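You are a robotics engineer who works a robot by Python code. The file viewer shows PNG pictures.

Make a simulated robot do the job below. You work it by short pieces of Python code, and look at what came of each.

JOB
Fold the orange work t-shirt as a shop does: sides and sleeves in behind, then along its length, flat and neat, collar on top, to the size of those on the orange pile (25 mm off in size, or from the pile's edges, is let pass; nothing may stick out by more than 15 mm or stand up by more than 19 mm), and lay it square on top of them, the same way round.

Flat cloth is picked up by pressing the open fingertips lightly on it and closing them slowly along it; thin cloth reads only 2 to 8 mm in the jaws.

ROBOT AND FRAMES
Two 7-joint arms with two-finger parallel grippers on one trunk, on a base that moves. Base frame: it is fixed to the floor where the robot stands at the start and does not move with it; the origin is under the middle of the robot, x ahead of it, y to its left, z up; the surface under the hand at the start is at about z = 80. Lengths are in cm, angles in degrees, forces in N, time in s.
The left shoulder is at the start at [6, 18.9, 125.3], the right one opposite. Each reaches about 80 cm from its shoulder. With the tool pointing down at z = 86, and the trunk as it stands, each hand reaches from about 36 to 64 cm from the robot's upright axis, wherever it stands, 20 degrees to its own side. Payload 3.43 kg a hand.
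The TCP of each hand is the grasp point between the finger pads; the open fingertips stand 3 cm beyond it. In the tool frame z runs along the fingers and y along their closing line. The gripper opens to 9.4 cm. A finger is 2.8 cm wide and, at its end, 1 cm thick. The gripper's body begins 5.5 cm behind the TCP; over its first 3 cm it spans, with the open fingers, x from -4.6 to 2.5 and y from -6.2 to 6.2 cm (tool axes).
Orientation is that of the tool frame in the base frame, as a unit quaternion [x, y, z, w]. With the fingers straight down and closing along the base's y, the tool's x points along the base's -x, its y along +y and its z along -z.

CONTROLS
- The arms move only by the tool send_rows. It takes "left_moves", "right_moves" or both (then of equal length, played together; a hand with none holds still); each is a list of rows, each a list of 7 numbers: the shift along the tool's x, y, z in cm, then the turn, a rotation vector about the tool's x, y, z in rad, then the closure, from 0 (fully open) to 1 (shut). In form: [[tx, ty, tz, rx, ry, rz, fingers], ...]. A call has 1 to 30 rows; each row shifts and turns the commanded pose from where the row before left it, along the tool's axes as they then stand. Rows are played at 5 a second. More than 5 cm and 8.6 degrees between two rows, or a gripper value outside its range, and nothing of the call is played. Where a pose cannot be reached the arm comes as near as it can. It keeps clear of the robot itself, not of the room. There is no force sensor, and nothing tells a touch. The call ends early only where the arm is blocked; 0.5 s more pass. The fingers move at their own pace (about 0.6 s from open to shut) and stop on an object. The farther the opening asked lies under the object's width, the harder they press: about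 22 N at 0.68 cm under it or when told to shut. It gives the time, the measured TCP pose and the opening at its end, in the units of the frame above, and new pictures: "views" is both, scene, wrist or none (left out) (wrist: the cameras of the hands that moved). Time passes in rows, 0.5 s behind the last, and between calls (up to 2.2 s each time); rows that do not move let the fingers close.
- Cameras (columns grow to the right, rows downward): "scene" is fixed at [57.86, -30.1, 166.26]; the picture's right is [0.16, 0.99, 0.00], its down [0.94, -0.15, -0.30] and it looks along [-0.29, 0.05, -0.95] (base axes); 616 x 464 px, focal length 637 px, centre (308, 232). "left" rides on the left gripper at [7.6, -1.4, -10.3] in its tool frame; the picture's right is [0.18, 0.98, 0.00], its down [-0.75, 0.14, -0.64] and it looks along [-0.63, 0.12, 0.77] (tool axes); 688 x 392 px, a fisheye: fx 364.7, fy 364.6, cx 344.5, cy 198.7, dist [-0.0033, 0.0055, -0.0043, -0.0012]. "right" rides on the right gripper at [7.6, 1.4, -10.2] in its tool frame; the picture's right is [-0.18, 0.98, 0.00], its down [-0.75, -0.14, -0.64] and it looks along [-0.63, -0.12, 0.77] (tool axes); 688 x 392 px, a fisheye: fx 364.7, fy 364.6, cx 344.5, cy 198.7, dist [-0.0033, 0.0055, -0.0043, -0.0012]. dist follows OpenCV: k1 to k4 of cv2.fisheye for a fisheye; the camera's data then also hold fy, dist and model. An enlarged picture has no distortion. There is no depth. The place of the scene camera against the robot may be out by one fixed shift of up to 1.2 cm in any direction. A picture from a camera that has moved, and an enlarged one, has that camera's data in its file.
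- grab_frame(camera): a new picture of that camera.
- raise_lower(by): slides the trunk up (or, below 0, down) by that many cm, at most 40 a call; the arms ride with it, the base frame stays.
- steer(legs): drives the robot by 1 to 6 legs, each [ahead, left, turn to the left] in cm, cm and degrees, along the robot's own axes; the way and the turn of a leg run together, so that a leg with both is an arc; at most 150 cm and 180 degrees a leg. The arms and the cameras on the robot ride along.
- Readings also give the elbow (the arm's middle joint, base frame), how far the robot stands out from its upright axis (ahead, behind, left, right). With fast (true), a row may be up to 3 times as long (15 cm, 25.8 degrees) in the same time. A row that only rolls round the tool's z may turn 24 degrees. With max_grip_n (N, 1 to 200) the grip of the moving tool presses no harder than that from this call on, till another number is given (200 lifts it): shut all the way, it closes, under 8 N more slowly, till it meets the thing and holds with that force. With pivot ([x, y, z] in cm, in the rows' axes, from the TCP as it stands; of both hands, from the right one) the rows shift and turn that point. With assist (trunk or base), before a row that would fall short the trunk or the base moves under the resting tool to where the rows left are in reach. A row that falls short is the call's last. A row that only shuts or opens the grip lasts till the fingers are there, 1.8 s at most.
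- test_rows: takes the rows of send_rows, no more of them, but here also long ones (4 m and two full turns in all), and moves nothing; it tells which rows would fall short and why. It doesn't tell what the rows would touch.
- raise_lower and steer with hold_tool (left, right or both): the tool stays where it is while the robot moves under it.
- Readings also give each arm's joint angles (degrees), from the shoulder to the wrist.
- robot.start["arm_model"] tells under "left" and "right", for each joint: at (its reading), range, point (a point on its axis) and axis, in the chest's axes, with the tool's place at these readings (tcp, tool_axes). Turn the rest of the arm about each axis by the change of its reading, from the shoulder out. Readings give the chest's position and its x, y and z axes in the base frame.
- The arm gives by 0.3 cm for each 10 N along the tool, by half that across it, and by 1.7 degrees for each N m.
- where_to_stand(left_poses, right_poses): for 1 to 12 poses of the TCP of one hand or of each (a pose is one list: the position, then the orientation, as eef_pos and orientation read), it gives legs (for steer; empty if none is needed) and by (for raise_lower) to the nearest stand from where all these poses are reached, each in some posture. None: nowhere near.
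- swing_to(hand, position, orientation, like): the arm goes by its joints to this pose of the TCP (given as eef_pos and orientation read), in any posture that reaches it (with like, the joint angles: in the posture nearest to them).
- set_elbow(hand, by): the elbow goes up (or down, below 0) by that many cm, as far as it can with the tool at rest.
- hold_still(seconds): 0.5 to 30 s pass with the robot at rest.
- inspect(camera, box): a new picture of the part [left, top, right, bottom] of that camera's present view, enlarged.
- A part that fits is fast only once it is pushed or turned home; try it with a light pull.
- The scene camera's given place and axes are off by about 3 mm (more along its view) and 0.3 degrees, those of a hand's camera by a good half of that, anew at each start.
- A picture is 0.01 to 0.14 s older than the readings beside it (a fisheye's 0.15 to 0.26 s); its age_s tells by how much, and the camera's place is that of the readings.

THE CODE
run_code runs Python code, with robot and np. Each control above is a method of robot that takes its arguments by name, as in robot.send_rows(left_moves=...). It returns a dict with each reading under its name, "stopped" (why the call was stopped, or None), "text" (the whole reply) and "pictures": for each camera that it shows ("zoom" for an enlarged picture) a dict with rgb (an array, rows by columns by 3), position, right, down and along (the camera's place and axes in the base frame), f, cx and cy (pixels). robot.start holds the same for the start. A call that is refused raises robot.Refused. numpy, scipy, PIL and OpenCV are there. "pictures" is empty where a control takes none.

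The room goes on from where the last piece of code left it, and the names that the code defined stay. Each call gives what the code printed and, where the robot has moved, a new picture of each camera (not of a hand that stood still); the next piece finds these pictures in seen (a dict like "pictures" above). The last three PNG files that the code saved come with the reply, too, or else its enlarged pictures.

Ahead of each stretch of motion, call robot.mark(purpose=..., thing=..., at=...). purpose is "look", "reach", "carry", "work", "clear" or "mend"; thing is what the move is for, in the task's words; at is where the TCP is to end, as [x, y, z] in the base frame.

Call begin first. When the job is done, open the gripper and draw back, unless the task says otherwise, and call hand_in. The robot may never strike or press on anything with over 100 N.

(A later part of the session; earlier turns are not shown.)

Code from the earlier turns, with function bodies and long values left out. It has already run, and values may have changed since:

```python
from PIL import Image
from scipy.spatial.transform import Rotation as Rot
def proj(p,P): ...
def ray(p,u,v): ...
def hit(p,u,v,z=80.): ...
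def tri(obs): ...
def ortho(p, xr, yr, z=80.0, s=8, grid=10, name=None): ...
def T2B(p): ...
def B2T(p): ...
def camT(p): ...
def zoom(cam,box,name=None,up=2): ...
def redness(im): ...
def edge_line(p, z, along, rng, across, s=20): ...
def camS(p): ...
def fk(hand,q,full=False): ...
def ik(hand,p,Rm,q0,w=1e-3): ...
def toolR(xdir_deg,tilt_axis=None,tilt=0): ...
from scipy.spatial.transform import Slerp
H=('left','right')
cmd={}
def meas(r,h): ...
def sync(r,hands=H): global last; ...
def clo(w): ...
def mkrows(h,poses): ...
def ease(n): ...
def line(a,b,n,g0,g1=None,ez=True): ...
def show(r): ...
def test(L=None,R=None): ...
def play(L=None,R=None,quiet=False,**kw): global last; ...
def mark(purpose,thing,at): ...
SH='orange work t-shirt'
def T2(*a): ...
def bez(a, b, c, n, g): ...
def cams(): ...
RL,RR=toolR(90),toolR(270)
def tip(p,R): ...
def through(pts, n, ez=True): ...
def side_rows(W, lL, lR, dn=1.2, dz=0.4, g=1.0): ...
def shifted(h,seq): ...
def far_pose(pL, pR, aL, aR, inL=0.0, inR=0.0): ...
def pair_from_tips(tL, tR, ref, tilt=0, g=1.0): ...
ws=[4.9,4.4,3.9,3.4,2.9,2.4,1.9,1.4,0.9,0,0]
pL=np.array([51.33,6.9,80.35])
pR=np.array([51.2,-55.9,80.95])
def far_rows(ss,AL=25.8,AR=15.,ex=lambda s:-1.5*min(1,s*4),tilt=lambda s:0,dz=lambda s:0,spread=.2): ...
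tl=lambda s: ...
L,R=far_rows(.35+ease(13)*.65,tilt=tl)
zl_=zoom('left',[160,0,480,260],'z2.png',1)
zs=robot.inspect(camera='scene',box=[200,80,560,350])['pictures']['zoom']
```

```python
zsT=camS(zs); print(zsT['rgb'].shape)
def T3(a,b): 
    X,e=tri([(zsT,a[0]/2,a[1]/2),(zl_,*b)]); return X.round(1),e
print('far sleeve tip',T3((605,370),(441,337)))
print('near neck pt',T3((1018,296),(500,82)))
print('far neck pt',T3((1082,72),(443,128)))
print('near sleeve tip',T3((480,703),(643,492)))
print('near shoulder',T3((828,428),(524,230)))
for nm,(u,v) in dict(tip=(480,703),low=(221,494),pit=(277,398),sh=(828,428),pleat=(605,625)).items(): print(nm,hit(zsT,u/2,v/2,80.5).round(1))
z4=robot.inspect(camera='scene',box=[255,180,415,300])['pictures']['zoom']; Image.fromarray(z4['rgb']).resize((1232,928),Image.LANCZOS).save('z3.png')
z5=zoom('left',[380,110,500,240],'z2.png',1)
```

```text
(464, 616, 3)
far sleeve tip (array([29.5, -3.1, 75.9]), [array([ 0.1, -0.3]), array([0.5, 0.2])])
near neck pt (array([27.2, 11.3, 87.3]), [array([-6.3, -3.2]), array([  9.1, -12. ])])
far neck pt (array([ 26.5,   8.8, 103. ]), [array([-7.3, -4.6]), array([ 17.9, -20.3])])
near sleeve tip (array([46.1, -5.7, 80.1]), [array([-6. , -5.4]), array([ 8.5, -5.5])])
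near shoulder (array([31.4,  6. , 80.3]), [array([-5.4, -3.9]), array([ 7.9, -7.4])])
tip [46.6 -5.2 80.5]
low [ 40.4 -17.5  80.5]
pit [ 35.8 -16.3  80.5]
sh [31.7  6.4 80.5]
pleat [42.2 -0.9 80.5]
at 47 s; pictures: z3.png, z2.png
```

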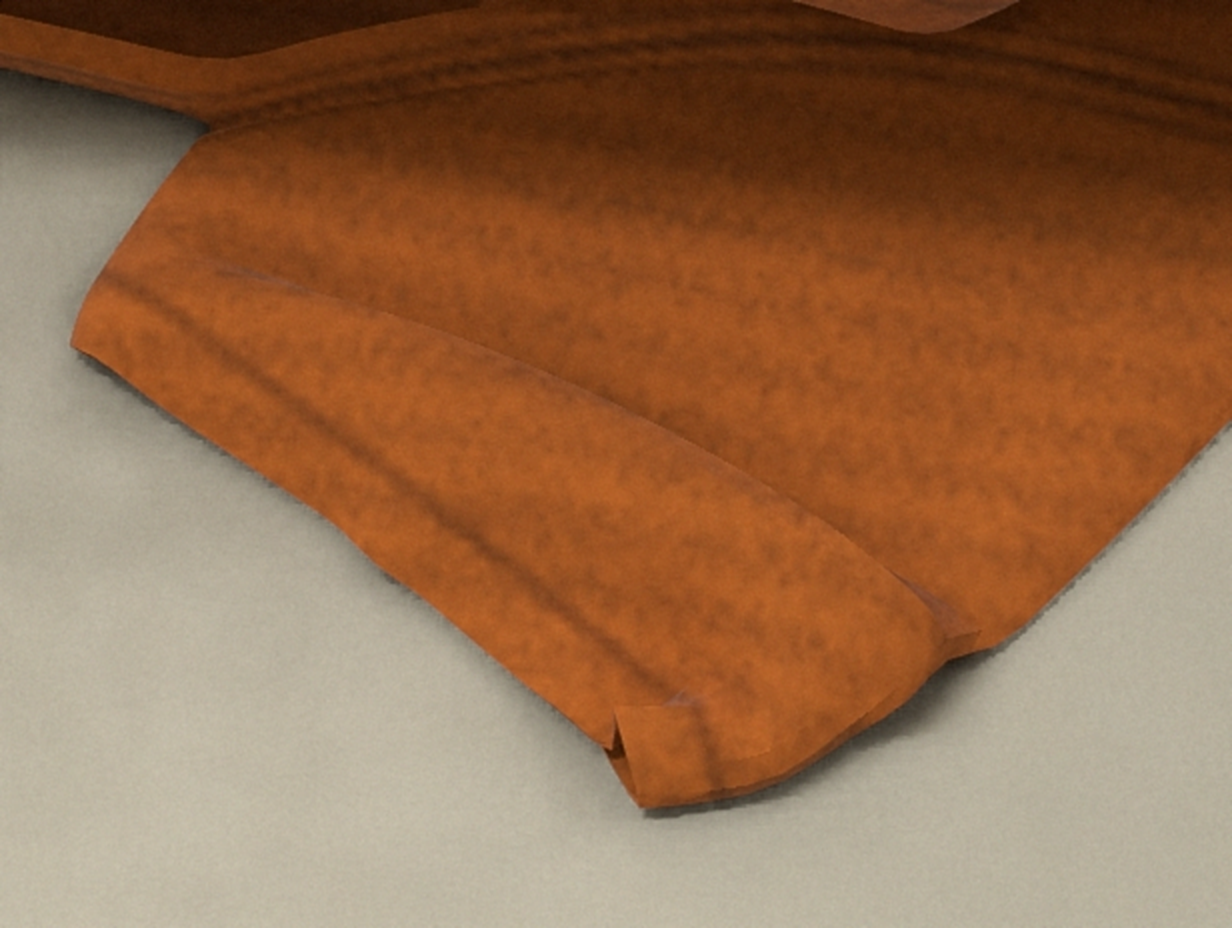

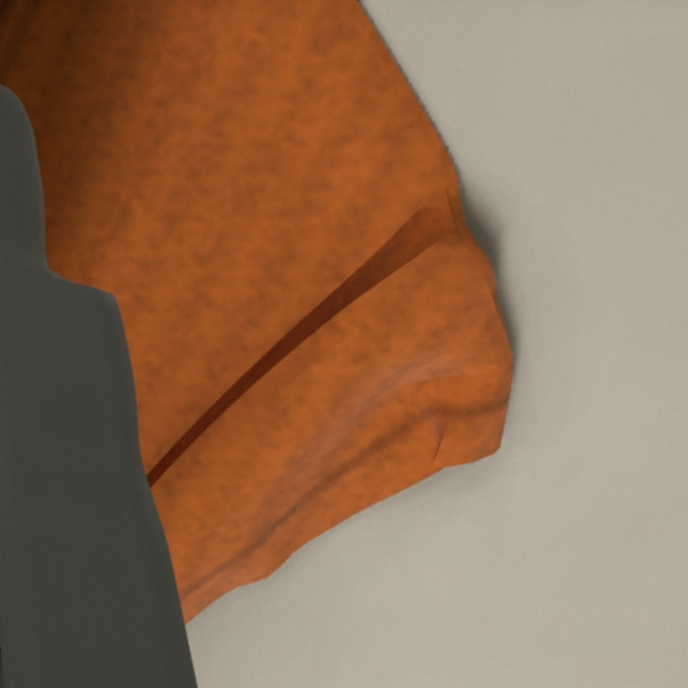

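```python
exd=lambda s:float(np.interp(s,[0,.2,.4,.86,1],[-.7,-2.0,-2.6,-2.7,-1.5]))
dzd=lambda s:1.4*(1-s)**5
tld=lambda s:8.
L,R=far_rows(1-ease(24),ex=exd,dz=dzd,tilt=tld); print(test(L,R))
mark('work',SH+': fold the far side and sleeve in behind',R[-1][0])
L,R=far_rows(1-ease(11)*.45,ex=exd,dz=dzd,tilt=tld)
r=play(L,R)
zr=zoom('right',[200,0,620,260],'z1.png',1)
zs=robot.inspect(camera='scene',box=[180,100,540,370])['pictures']['zoom']; Image.fromarray(zs['rgb']).resize((1232,928),Image.LANCZOS).save('z3.png')
```

```text
every row is in reach
left pos [40.27  5.8  97.44] err [-0.05 -0.01 -0.02] rot err [0.1 0.1 0. ] open 0.42 q [14.4, 37.3, 26.3, 98.2, -15.0, 26.2, -84.6]
right pos [ 46.08 -56.89  92.18] err [-0.   -0.04  0.03] rot err [0.2 0.2 0. ] open 0.39 q [20.5, 45.0, 45.7, 56.2, 2.1, 42.7, -118.1]
stopped None clock 49.8 chest [  1.3 -23.9 125.7]
at 50 s; pictures: scene, right, left, z1.png, z3.png
```

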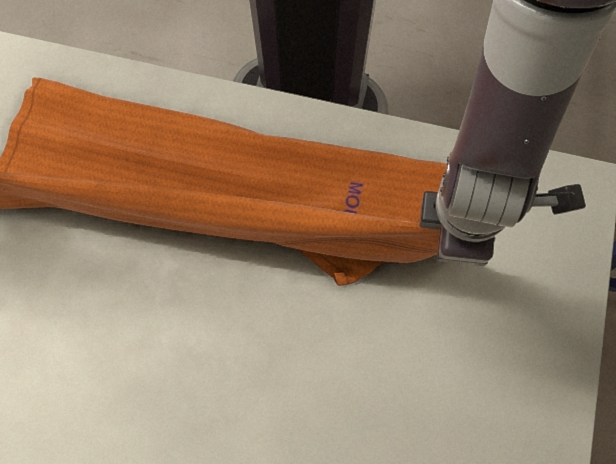

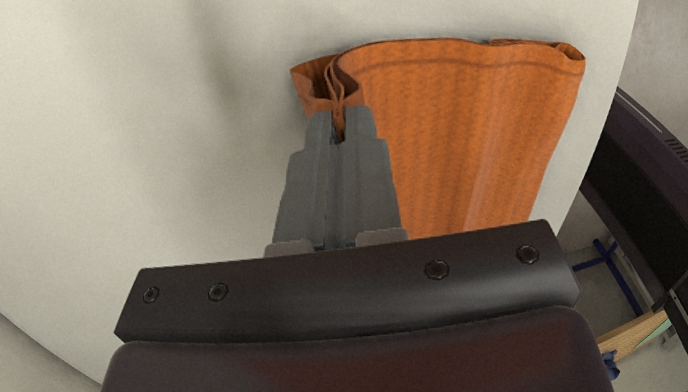

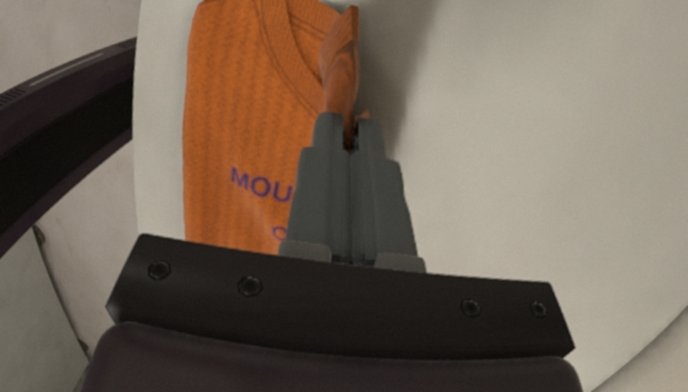

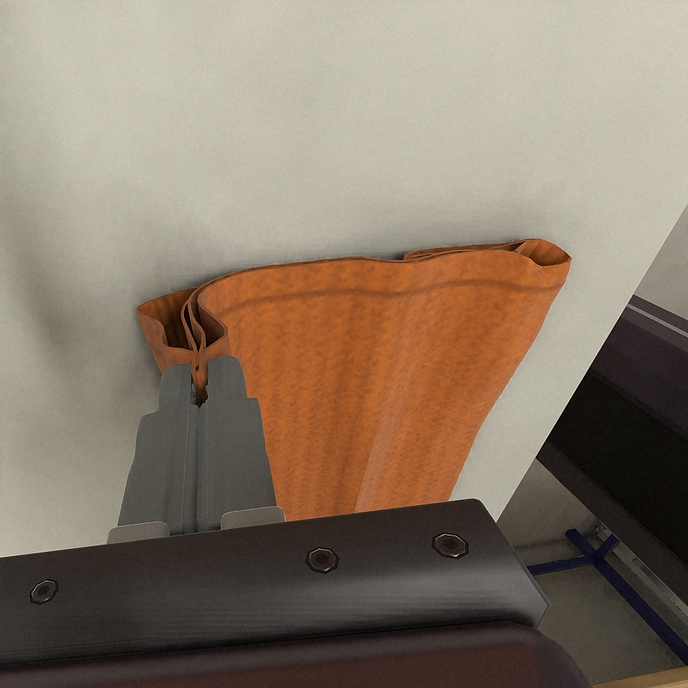

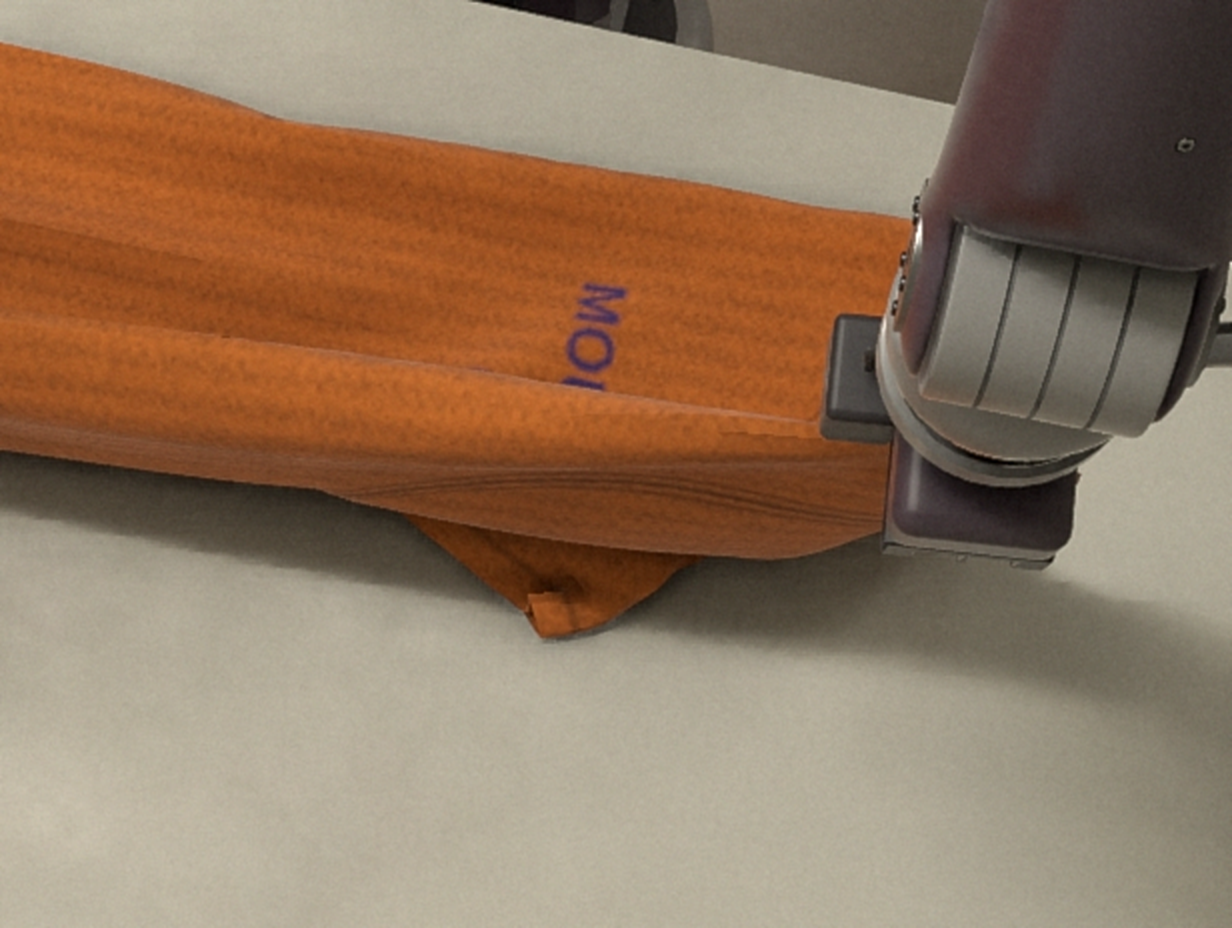

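```python
z6=zoom('right',[265,30,385,150],'z1.png',2)
z7=robot.inspect(camera='scene',box=[0,150,160,270])['pictures']['zoom']; Image.fromarray(z7['rgb']).resize((1232,928),Image.LANCZOS).save('z3.png')
for z in (80.7,81.5,82.5,84): print(z,hit(zr,138,307,z).round(1),hit(zr,190,289,z).round(1))
print(zr['position'])
```

```text
80.7 [ 47.6 -56.5  80.7] [ 45.  -56.9  80.7]
81.5 [ 47.6 -56.8  81.5] [ 45.1 -57.3  81.5]
82.5 [ 47.5 -57.2  82.5] [ 45.2 -57.7  82.5]
84 [ 47.5 -57.9  84. ] [ 45.3 -58.3  84. ]
[ 46.85807299 -65.47009619 101.67      ]
at 50 s; pictures: z1.png, z3.png
```

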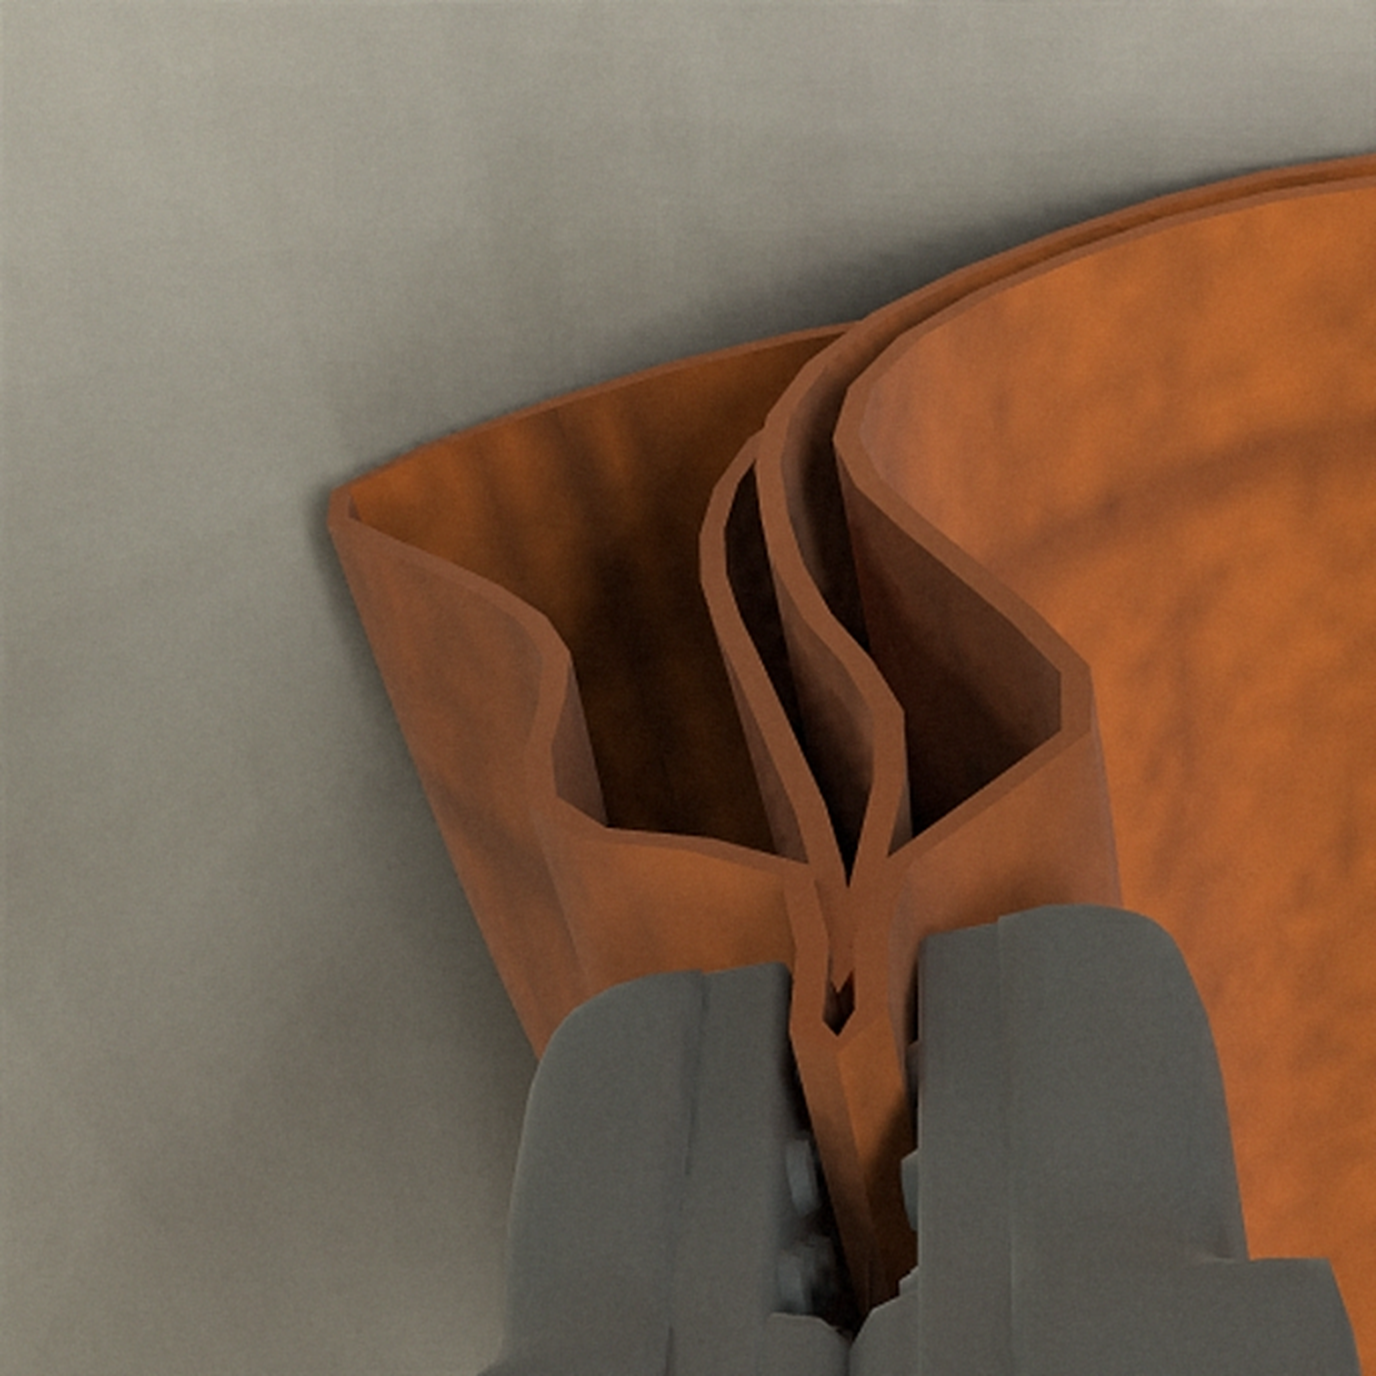

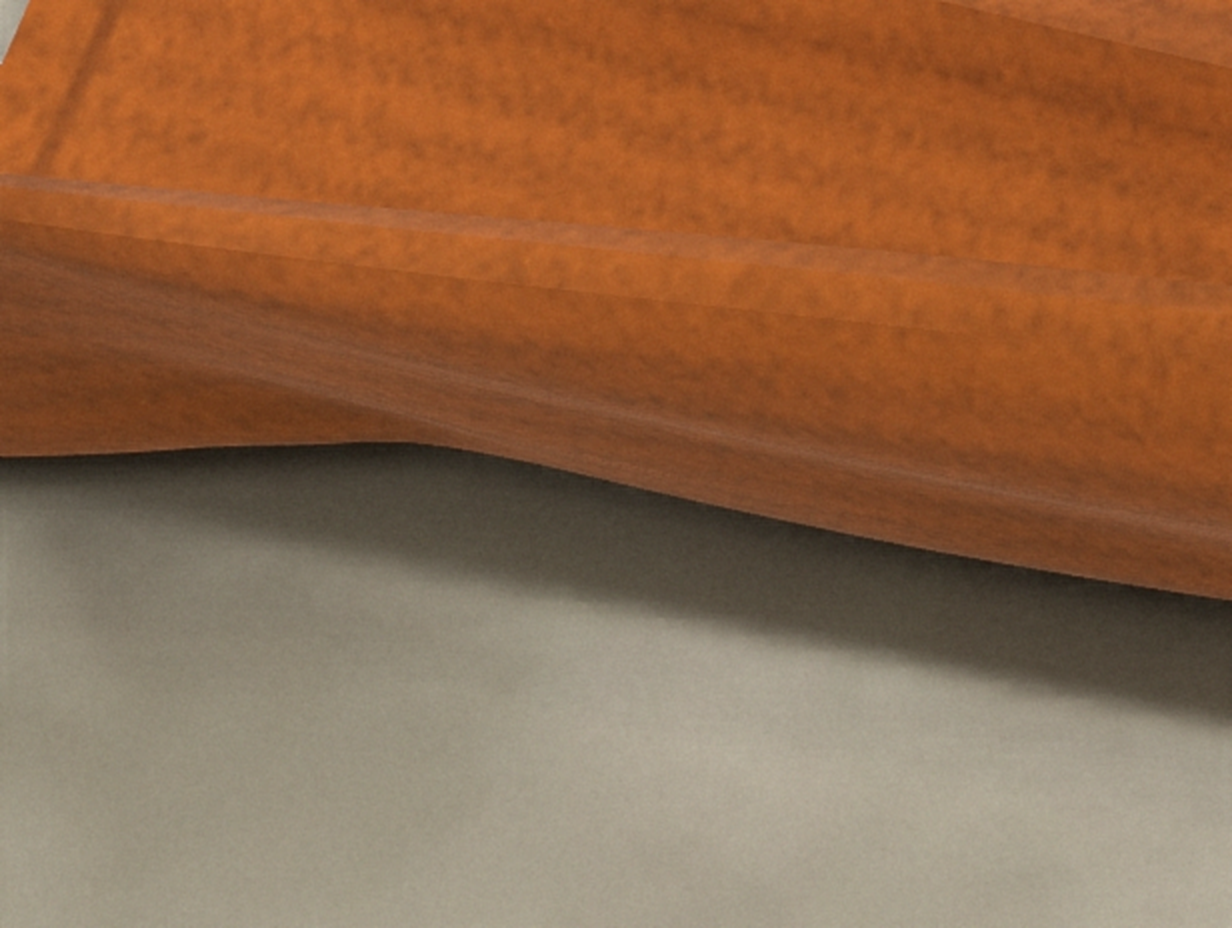

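```python
def curtip(h): return cmd[h][0]+3*cmd[h][1][:,2]
print(curtip('left'),curtip('right'))
W=through([[*curtip('left'),*curtip('right')],[43.5,6.4,91.2,48.3,-56.45,88.0],[47.5,6.85,87.3,50.3,-56.2,86.0],[50.5,7.1,84,51.5,-56.1,84],[52.0,7.1,81.9,52.1,-56.1,82.3]],14)
LR=[pair_from_tips(w[:3],w[3:],pL-pR,8) for w in W]; L=[a for a,b in LR];R=[b for a,b in LR]
t=test(L,R);print(t)
if t.startswith('every'):
    r=play(L,R)
    z6=zoom('right',[265,30,545,200],'z1.png',2)
    S2=camS(robot.grab_frame(camera='scene')['pictures']['scene'])
    ortho(S2,(18,68),(-62,22),z=81.3,s=16,grid=5,name='o.png');
```

```text
[39.88047183  6.04744053 94.50625011] [ 45.64069243 -56.61106926  89.19119218]
every row is in reach
left pos [52.4   7.08 84.87] err [-0.02 -0.01 -0.  ] rot err [0.2 0.3 0.1] open 0.42 q [14.2, 77.7, 12.0, 56.2, -3.3, 42.1, -101.1]
right pos [ 52.47 -56.1   85.23] err [-0.05  0.   -0.04] rot err [-0.2  0.   0.2] open 0.39 q [15.4, 70.6, 32.1, 37.1, -2.9, 47.8, -103.9]
stopped None clock 53.3 chest [  1.4 -23.9 125.7]
at 53 s; pictures: scene, right, left, z1.png, o.png
```

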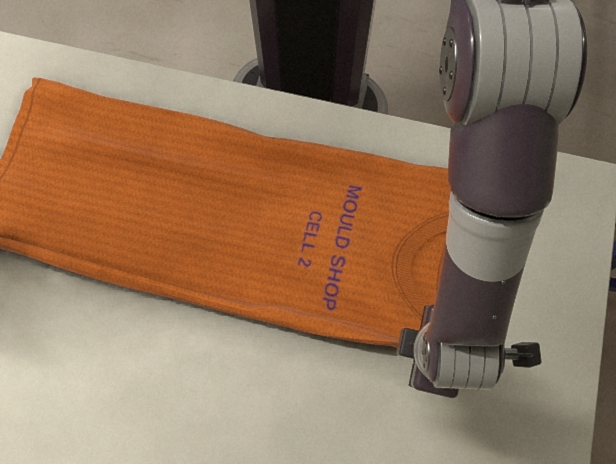

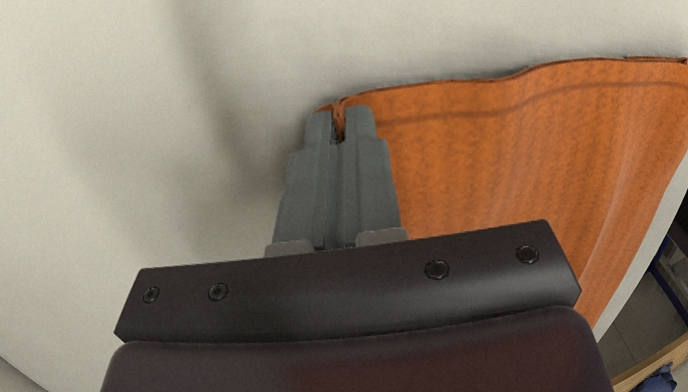

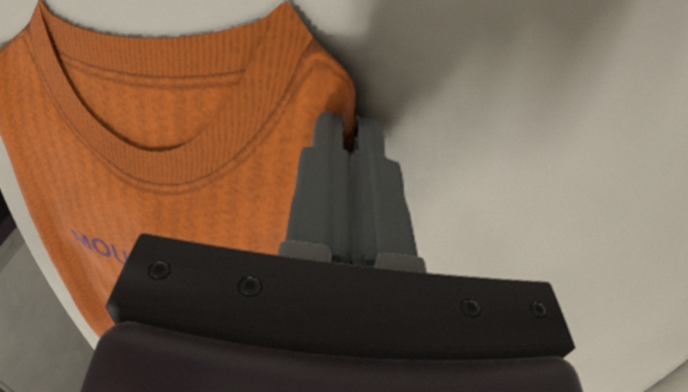

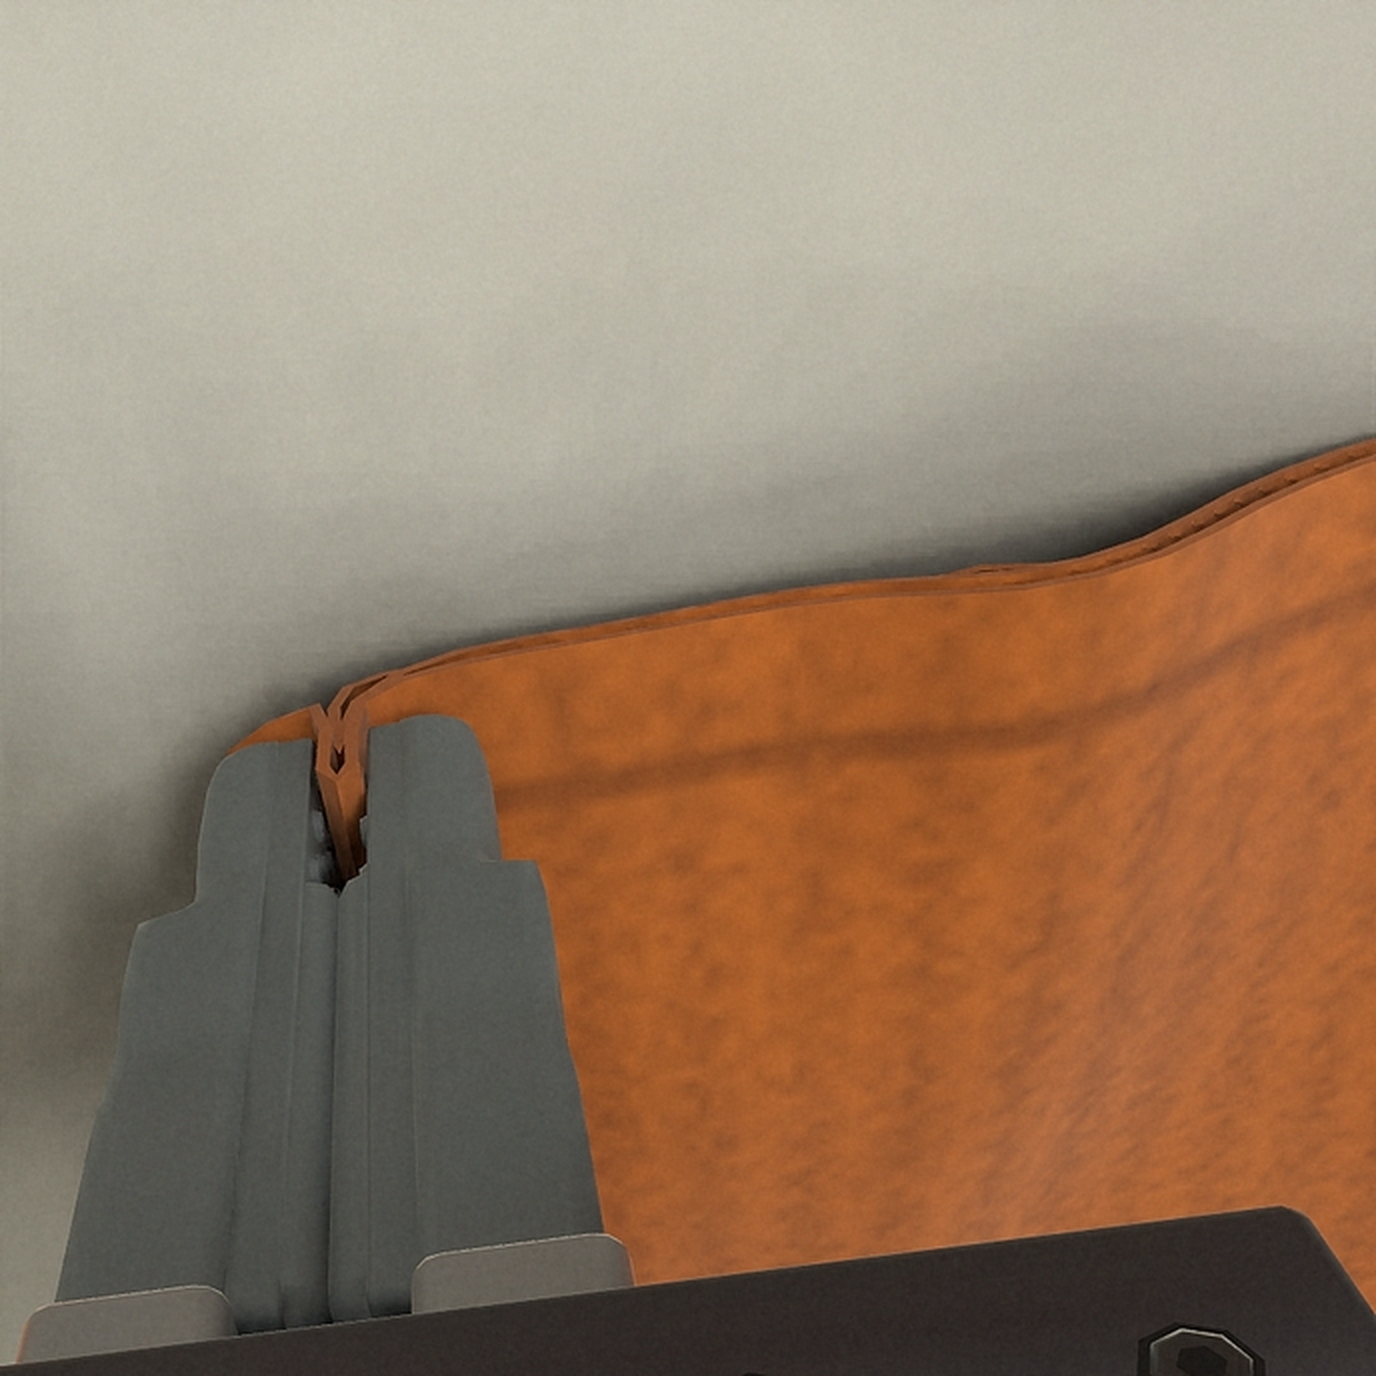

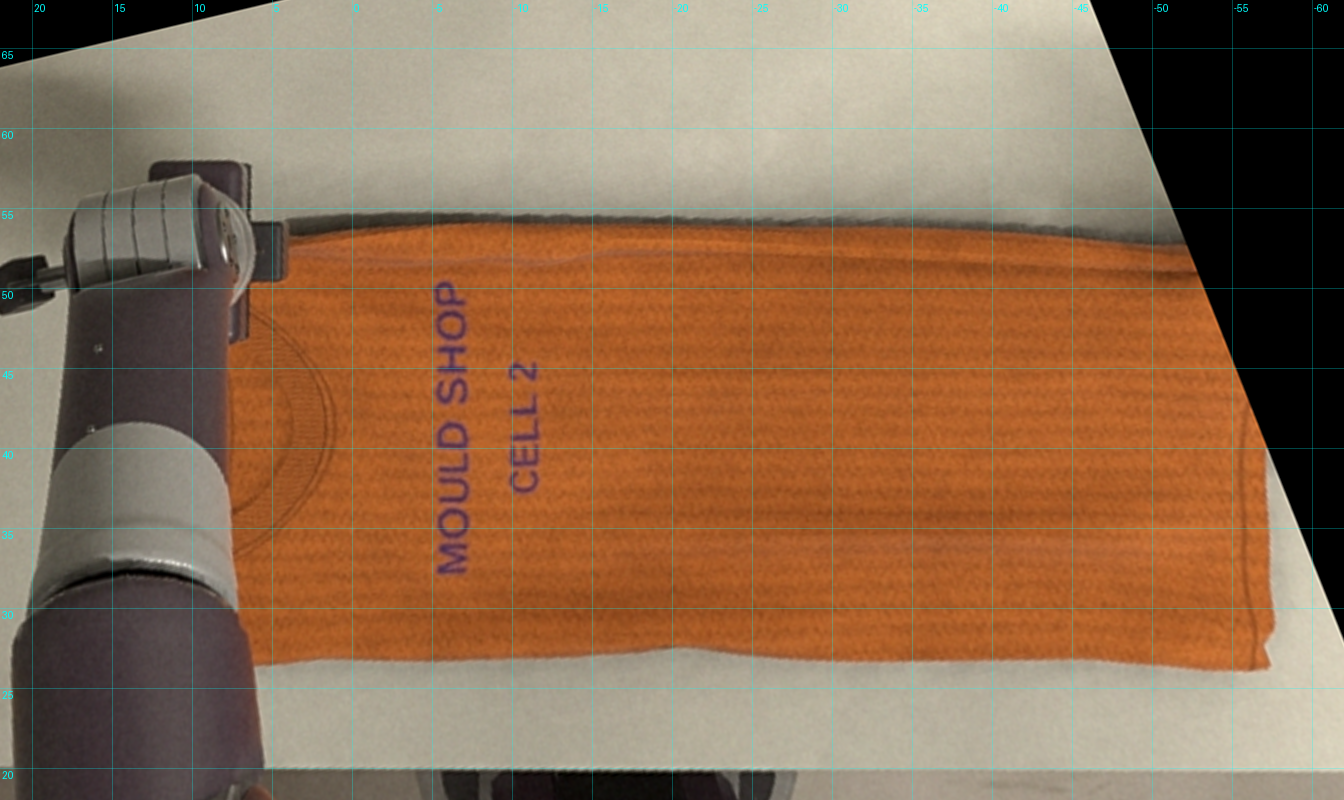

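```python
seqR=[([.4,0,0],1.3),([.9,0,0],2.2),([1.4,0,0],3.2),([2.1,0,0],4.2),([2.9,0,.1],4.8),([3.7,0,.4],5.4),([4.1,0,1.4],5.4),([3.6,0.3,3.4],5.4),([2,1,6],5.4),([-.5,2,9],5.4)]
seqL=[([.4,0,0],1.3),([.9,0,0],2.2),([1.4,0,0],3.2),([2.0,0,0],4.2),([2.6,0,.3],4.8),([3.1,0,1.0],5.4),([3.3,0,2.2],5.4),([3.1,-.3,4],5.4),([2.5,-1,6.5],5.4),([1.5,-2,9],5.4)]
def untilt(X,R1):
    sl=Slerp([0,1],Rot.from_matrix([X[0][1],R1])); n=len(X); out=[]
    for i,(p,Rm,g) in enumerate(X):
        R2=sl(np.clip((i-1)/(n-3),0,1)).as_matrix(); out.append((*tip(p+3*Rm[:,2],R2),g))
    return out
L,R=untilt(shifted('left',seqL),RL),untilt(shifted('right',seqR),RR)
t=test(L,R);print(t)
if t.startswith('every'):
    mark('clear',SH,R[-1][0])
    r=play(L,R)
    z6=zoom('right',[240,0,660,220],'z1.png',2); z7=zoom('left',[40,0,440,240],'z2.png',2)
    S3=camS(robot.grab_frame(camera='scene')['pictures']['scene'])
    ortho(S3,(18,68),(-62,22),z=81.3,s=16,grid=5,name='o.png');
```

```text
every row is in reach
left pos [53.43  5.06 93.98] err [-0.07 -0.04  0.08] rot err [-0.   0.2  0. ] open 5.37 q [12.5, 56.4, 17.2, 73.0, 0.1, 33.5, -102.4]
right pos [ 51.58 -54.14  94.3 ] err [-0.02 -0.04 -0.  ] rot err [ 0.1  0.1 -0.2] open 5.43 q [14.3, 43.6, 41.2, 59.3, 0.1, 35.9, -104.2]
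stopped None clock 56.6 chest [  1.4 -23.9 125.4]
at 57 s; pictures: scene, right, left, z1.png, z2.png, o.png
```

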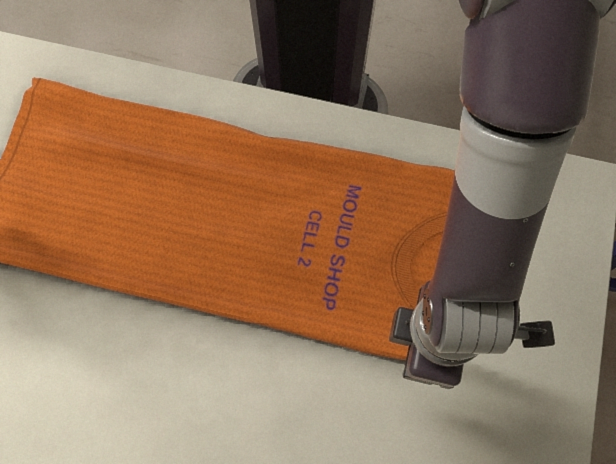

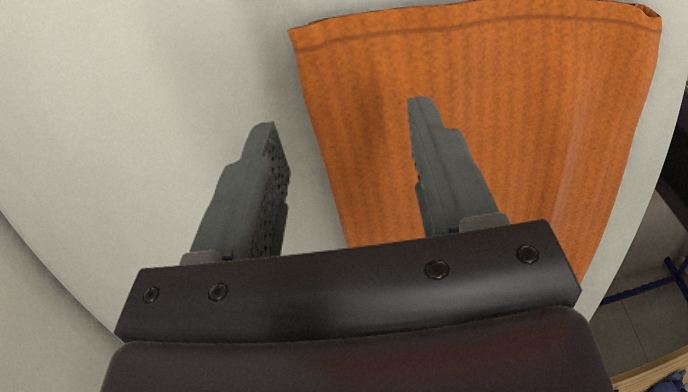

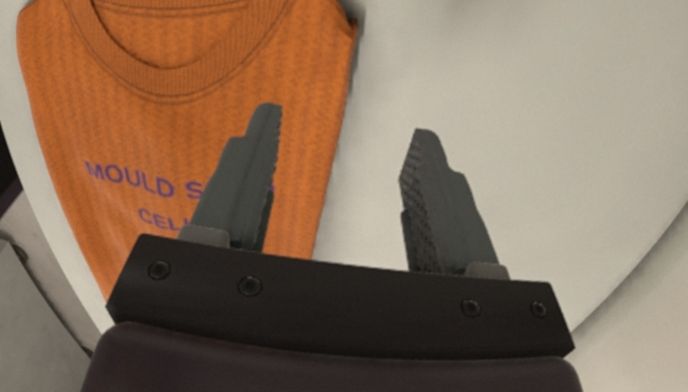

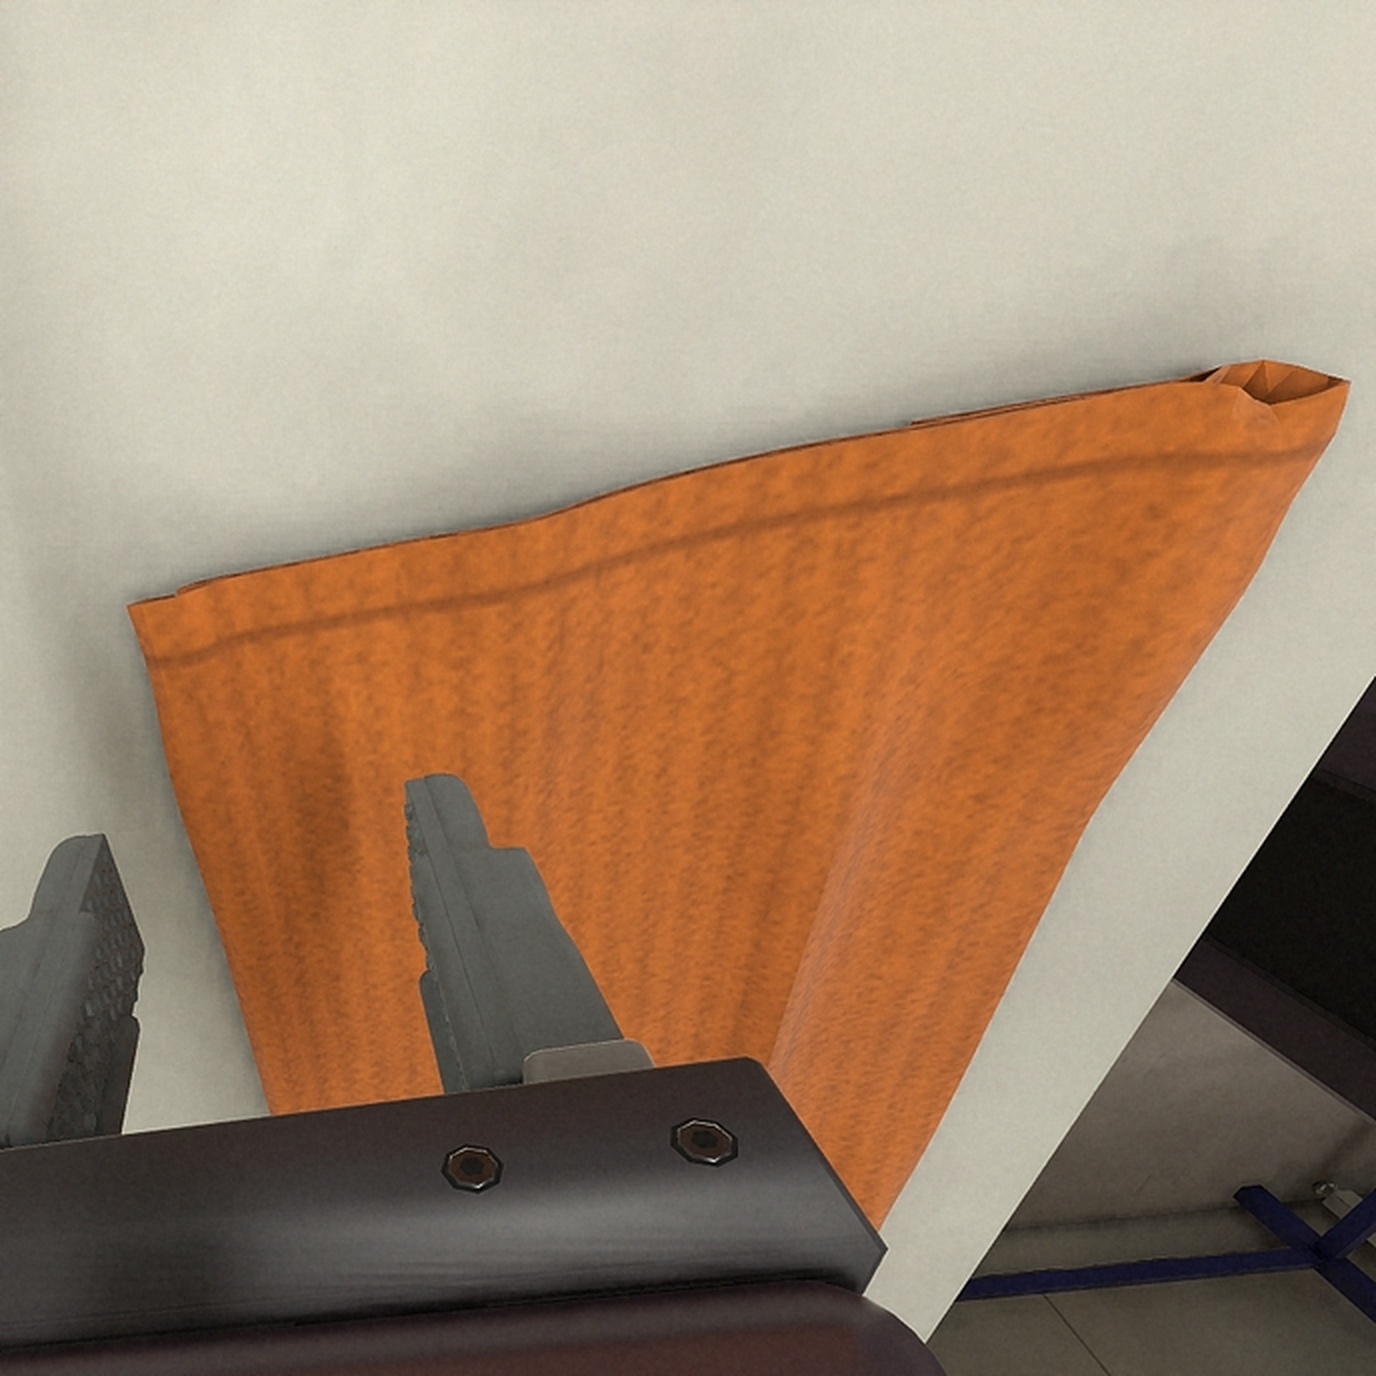

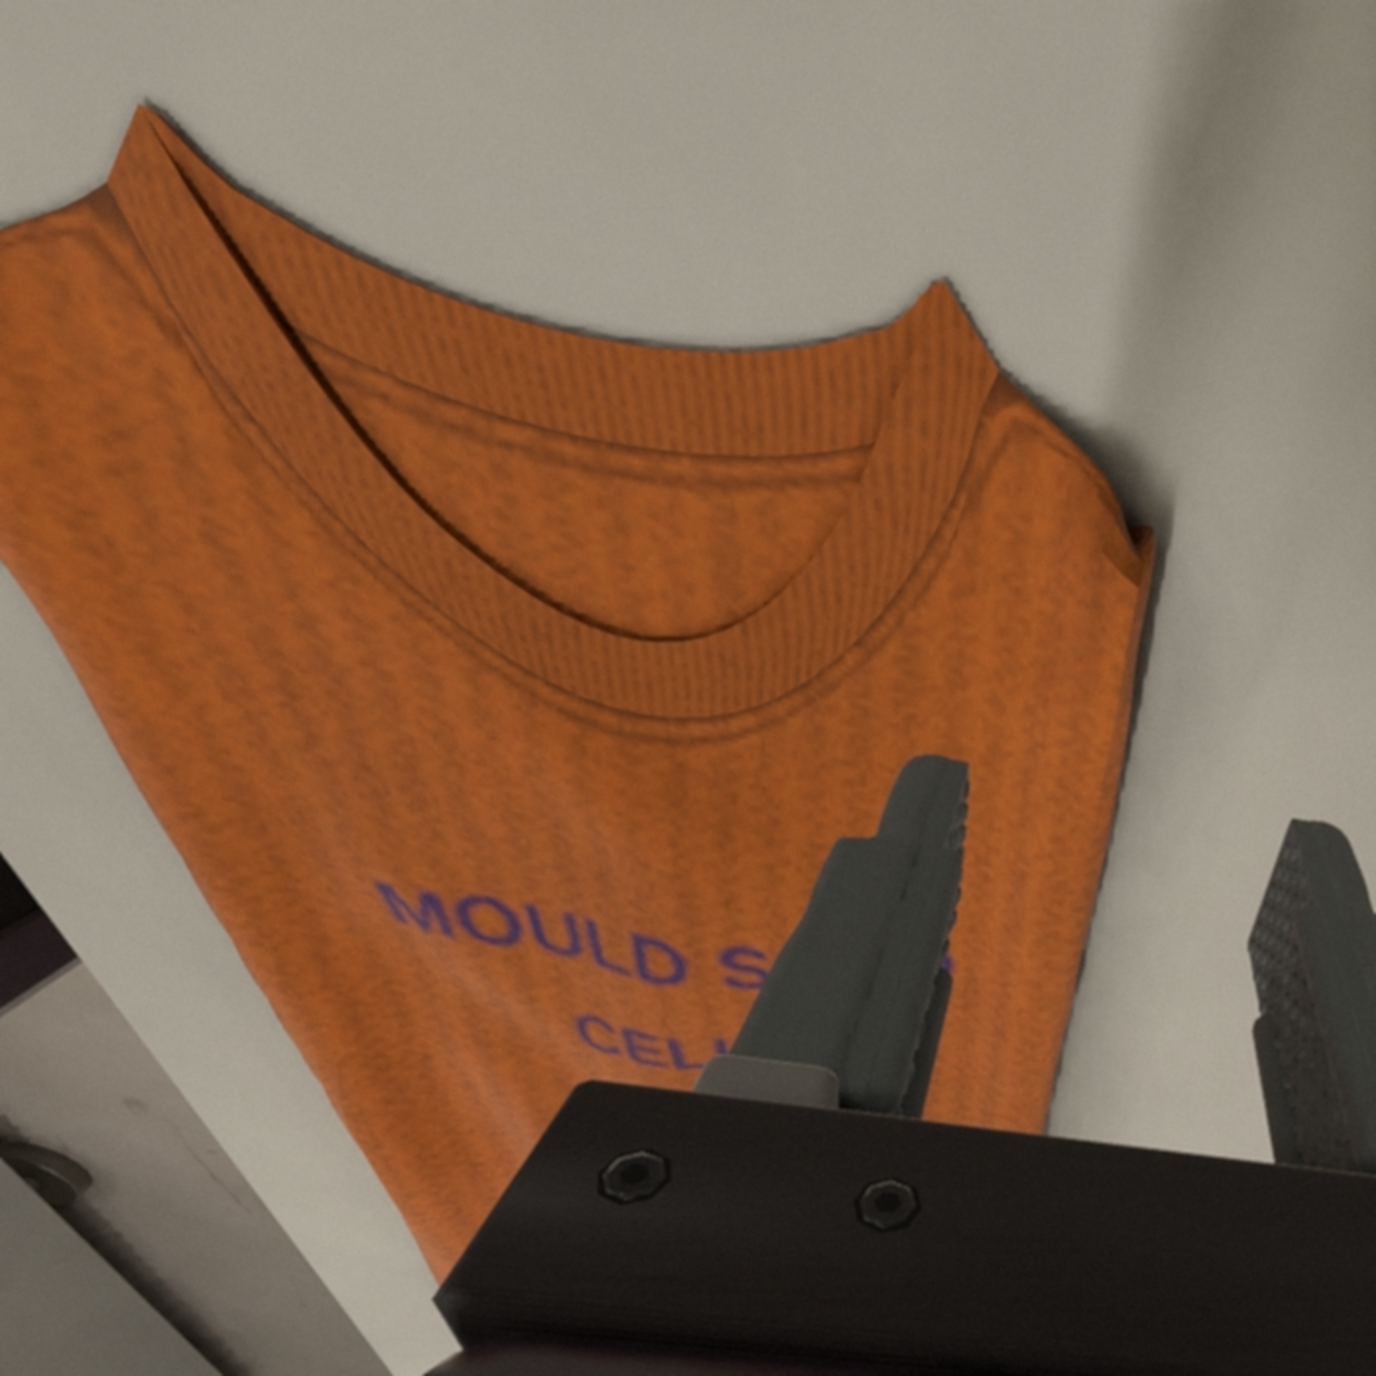

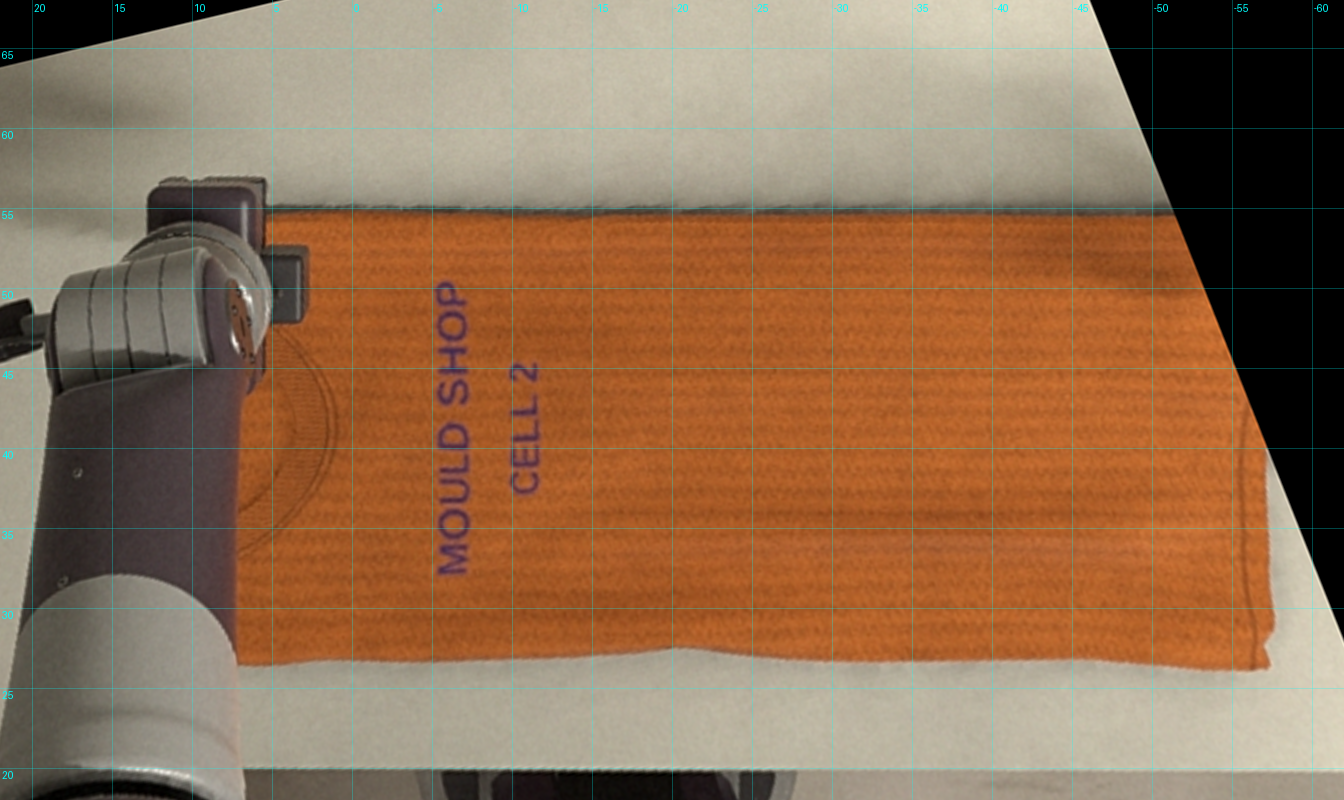

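```python
G1=clo(6.4); RL0=toolR(0); RR0=toolR(180)
L=bez(cmd['left'],([51.7,-24.7,87.5],RL0),[52,-20,97],16,G1)
R=bez(cmd['right'],([29.6,-24.0,87.9],RR0),[31,-32,97],16,G1)
t=test(L,R);print(t)
if t.startswith('every'):
    mark('reach',SH,[29.6,-24,84])
    r=play(L,R)
    C={k:camT(robot.grab_frame(camera=k)['pictures'][k]) for k in H}; S4=camS(robot.grab_frame(camera='scene')['pictures']['scene'])
    a=ortho(C['left'],(22,60),(-40,5),z=81.2,s=15,grid=5); b=ortho(C['right'],(22,60),(-40,5),z=81.6,s=15,grid=5)
    Image.fromarray(np.hstack([a,b])).save('o.png')
    ortho(S4,(18,68),(-62,22),z=81.2,s=16,grid=5,name='o2.png');
```

```text
every row is in reach
left pos [ 51.75 -24.7   87.42] err [ 0.05 -0.   -0.08] rot err [ 0.2  0.2 -0.1] open 6.36 q [-23.9, 70.6, 13.3, 63.3, -0.4, 32.9, -155.8]
right pos [ 29.54 -24.05  87.94] err [-0.06 -0.05  0.04] rot err [-0.1 -0.   0. ] open 6.42 q [-40.2, 29.2, 63.0, 83.1, -1.9, 4.8, 41.9]
stopped None clock 60.9 chest [  1.3 -23.9 125.3]
at 61 s; pictures: scene, right, left, o.png, o2.png
```

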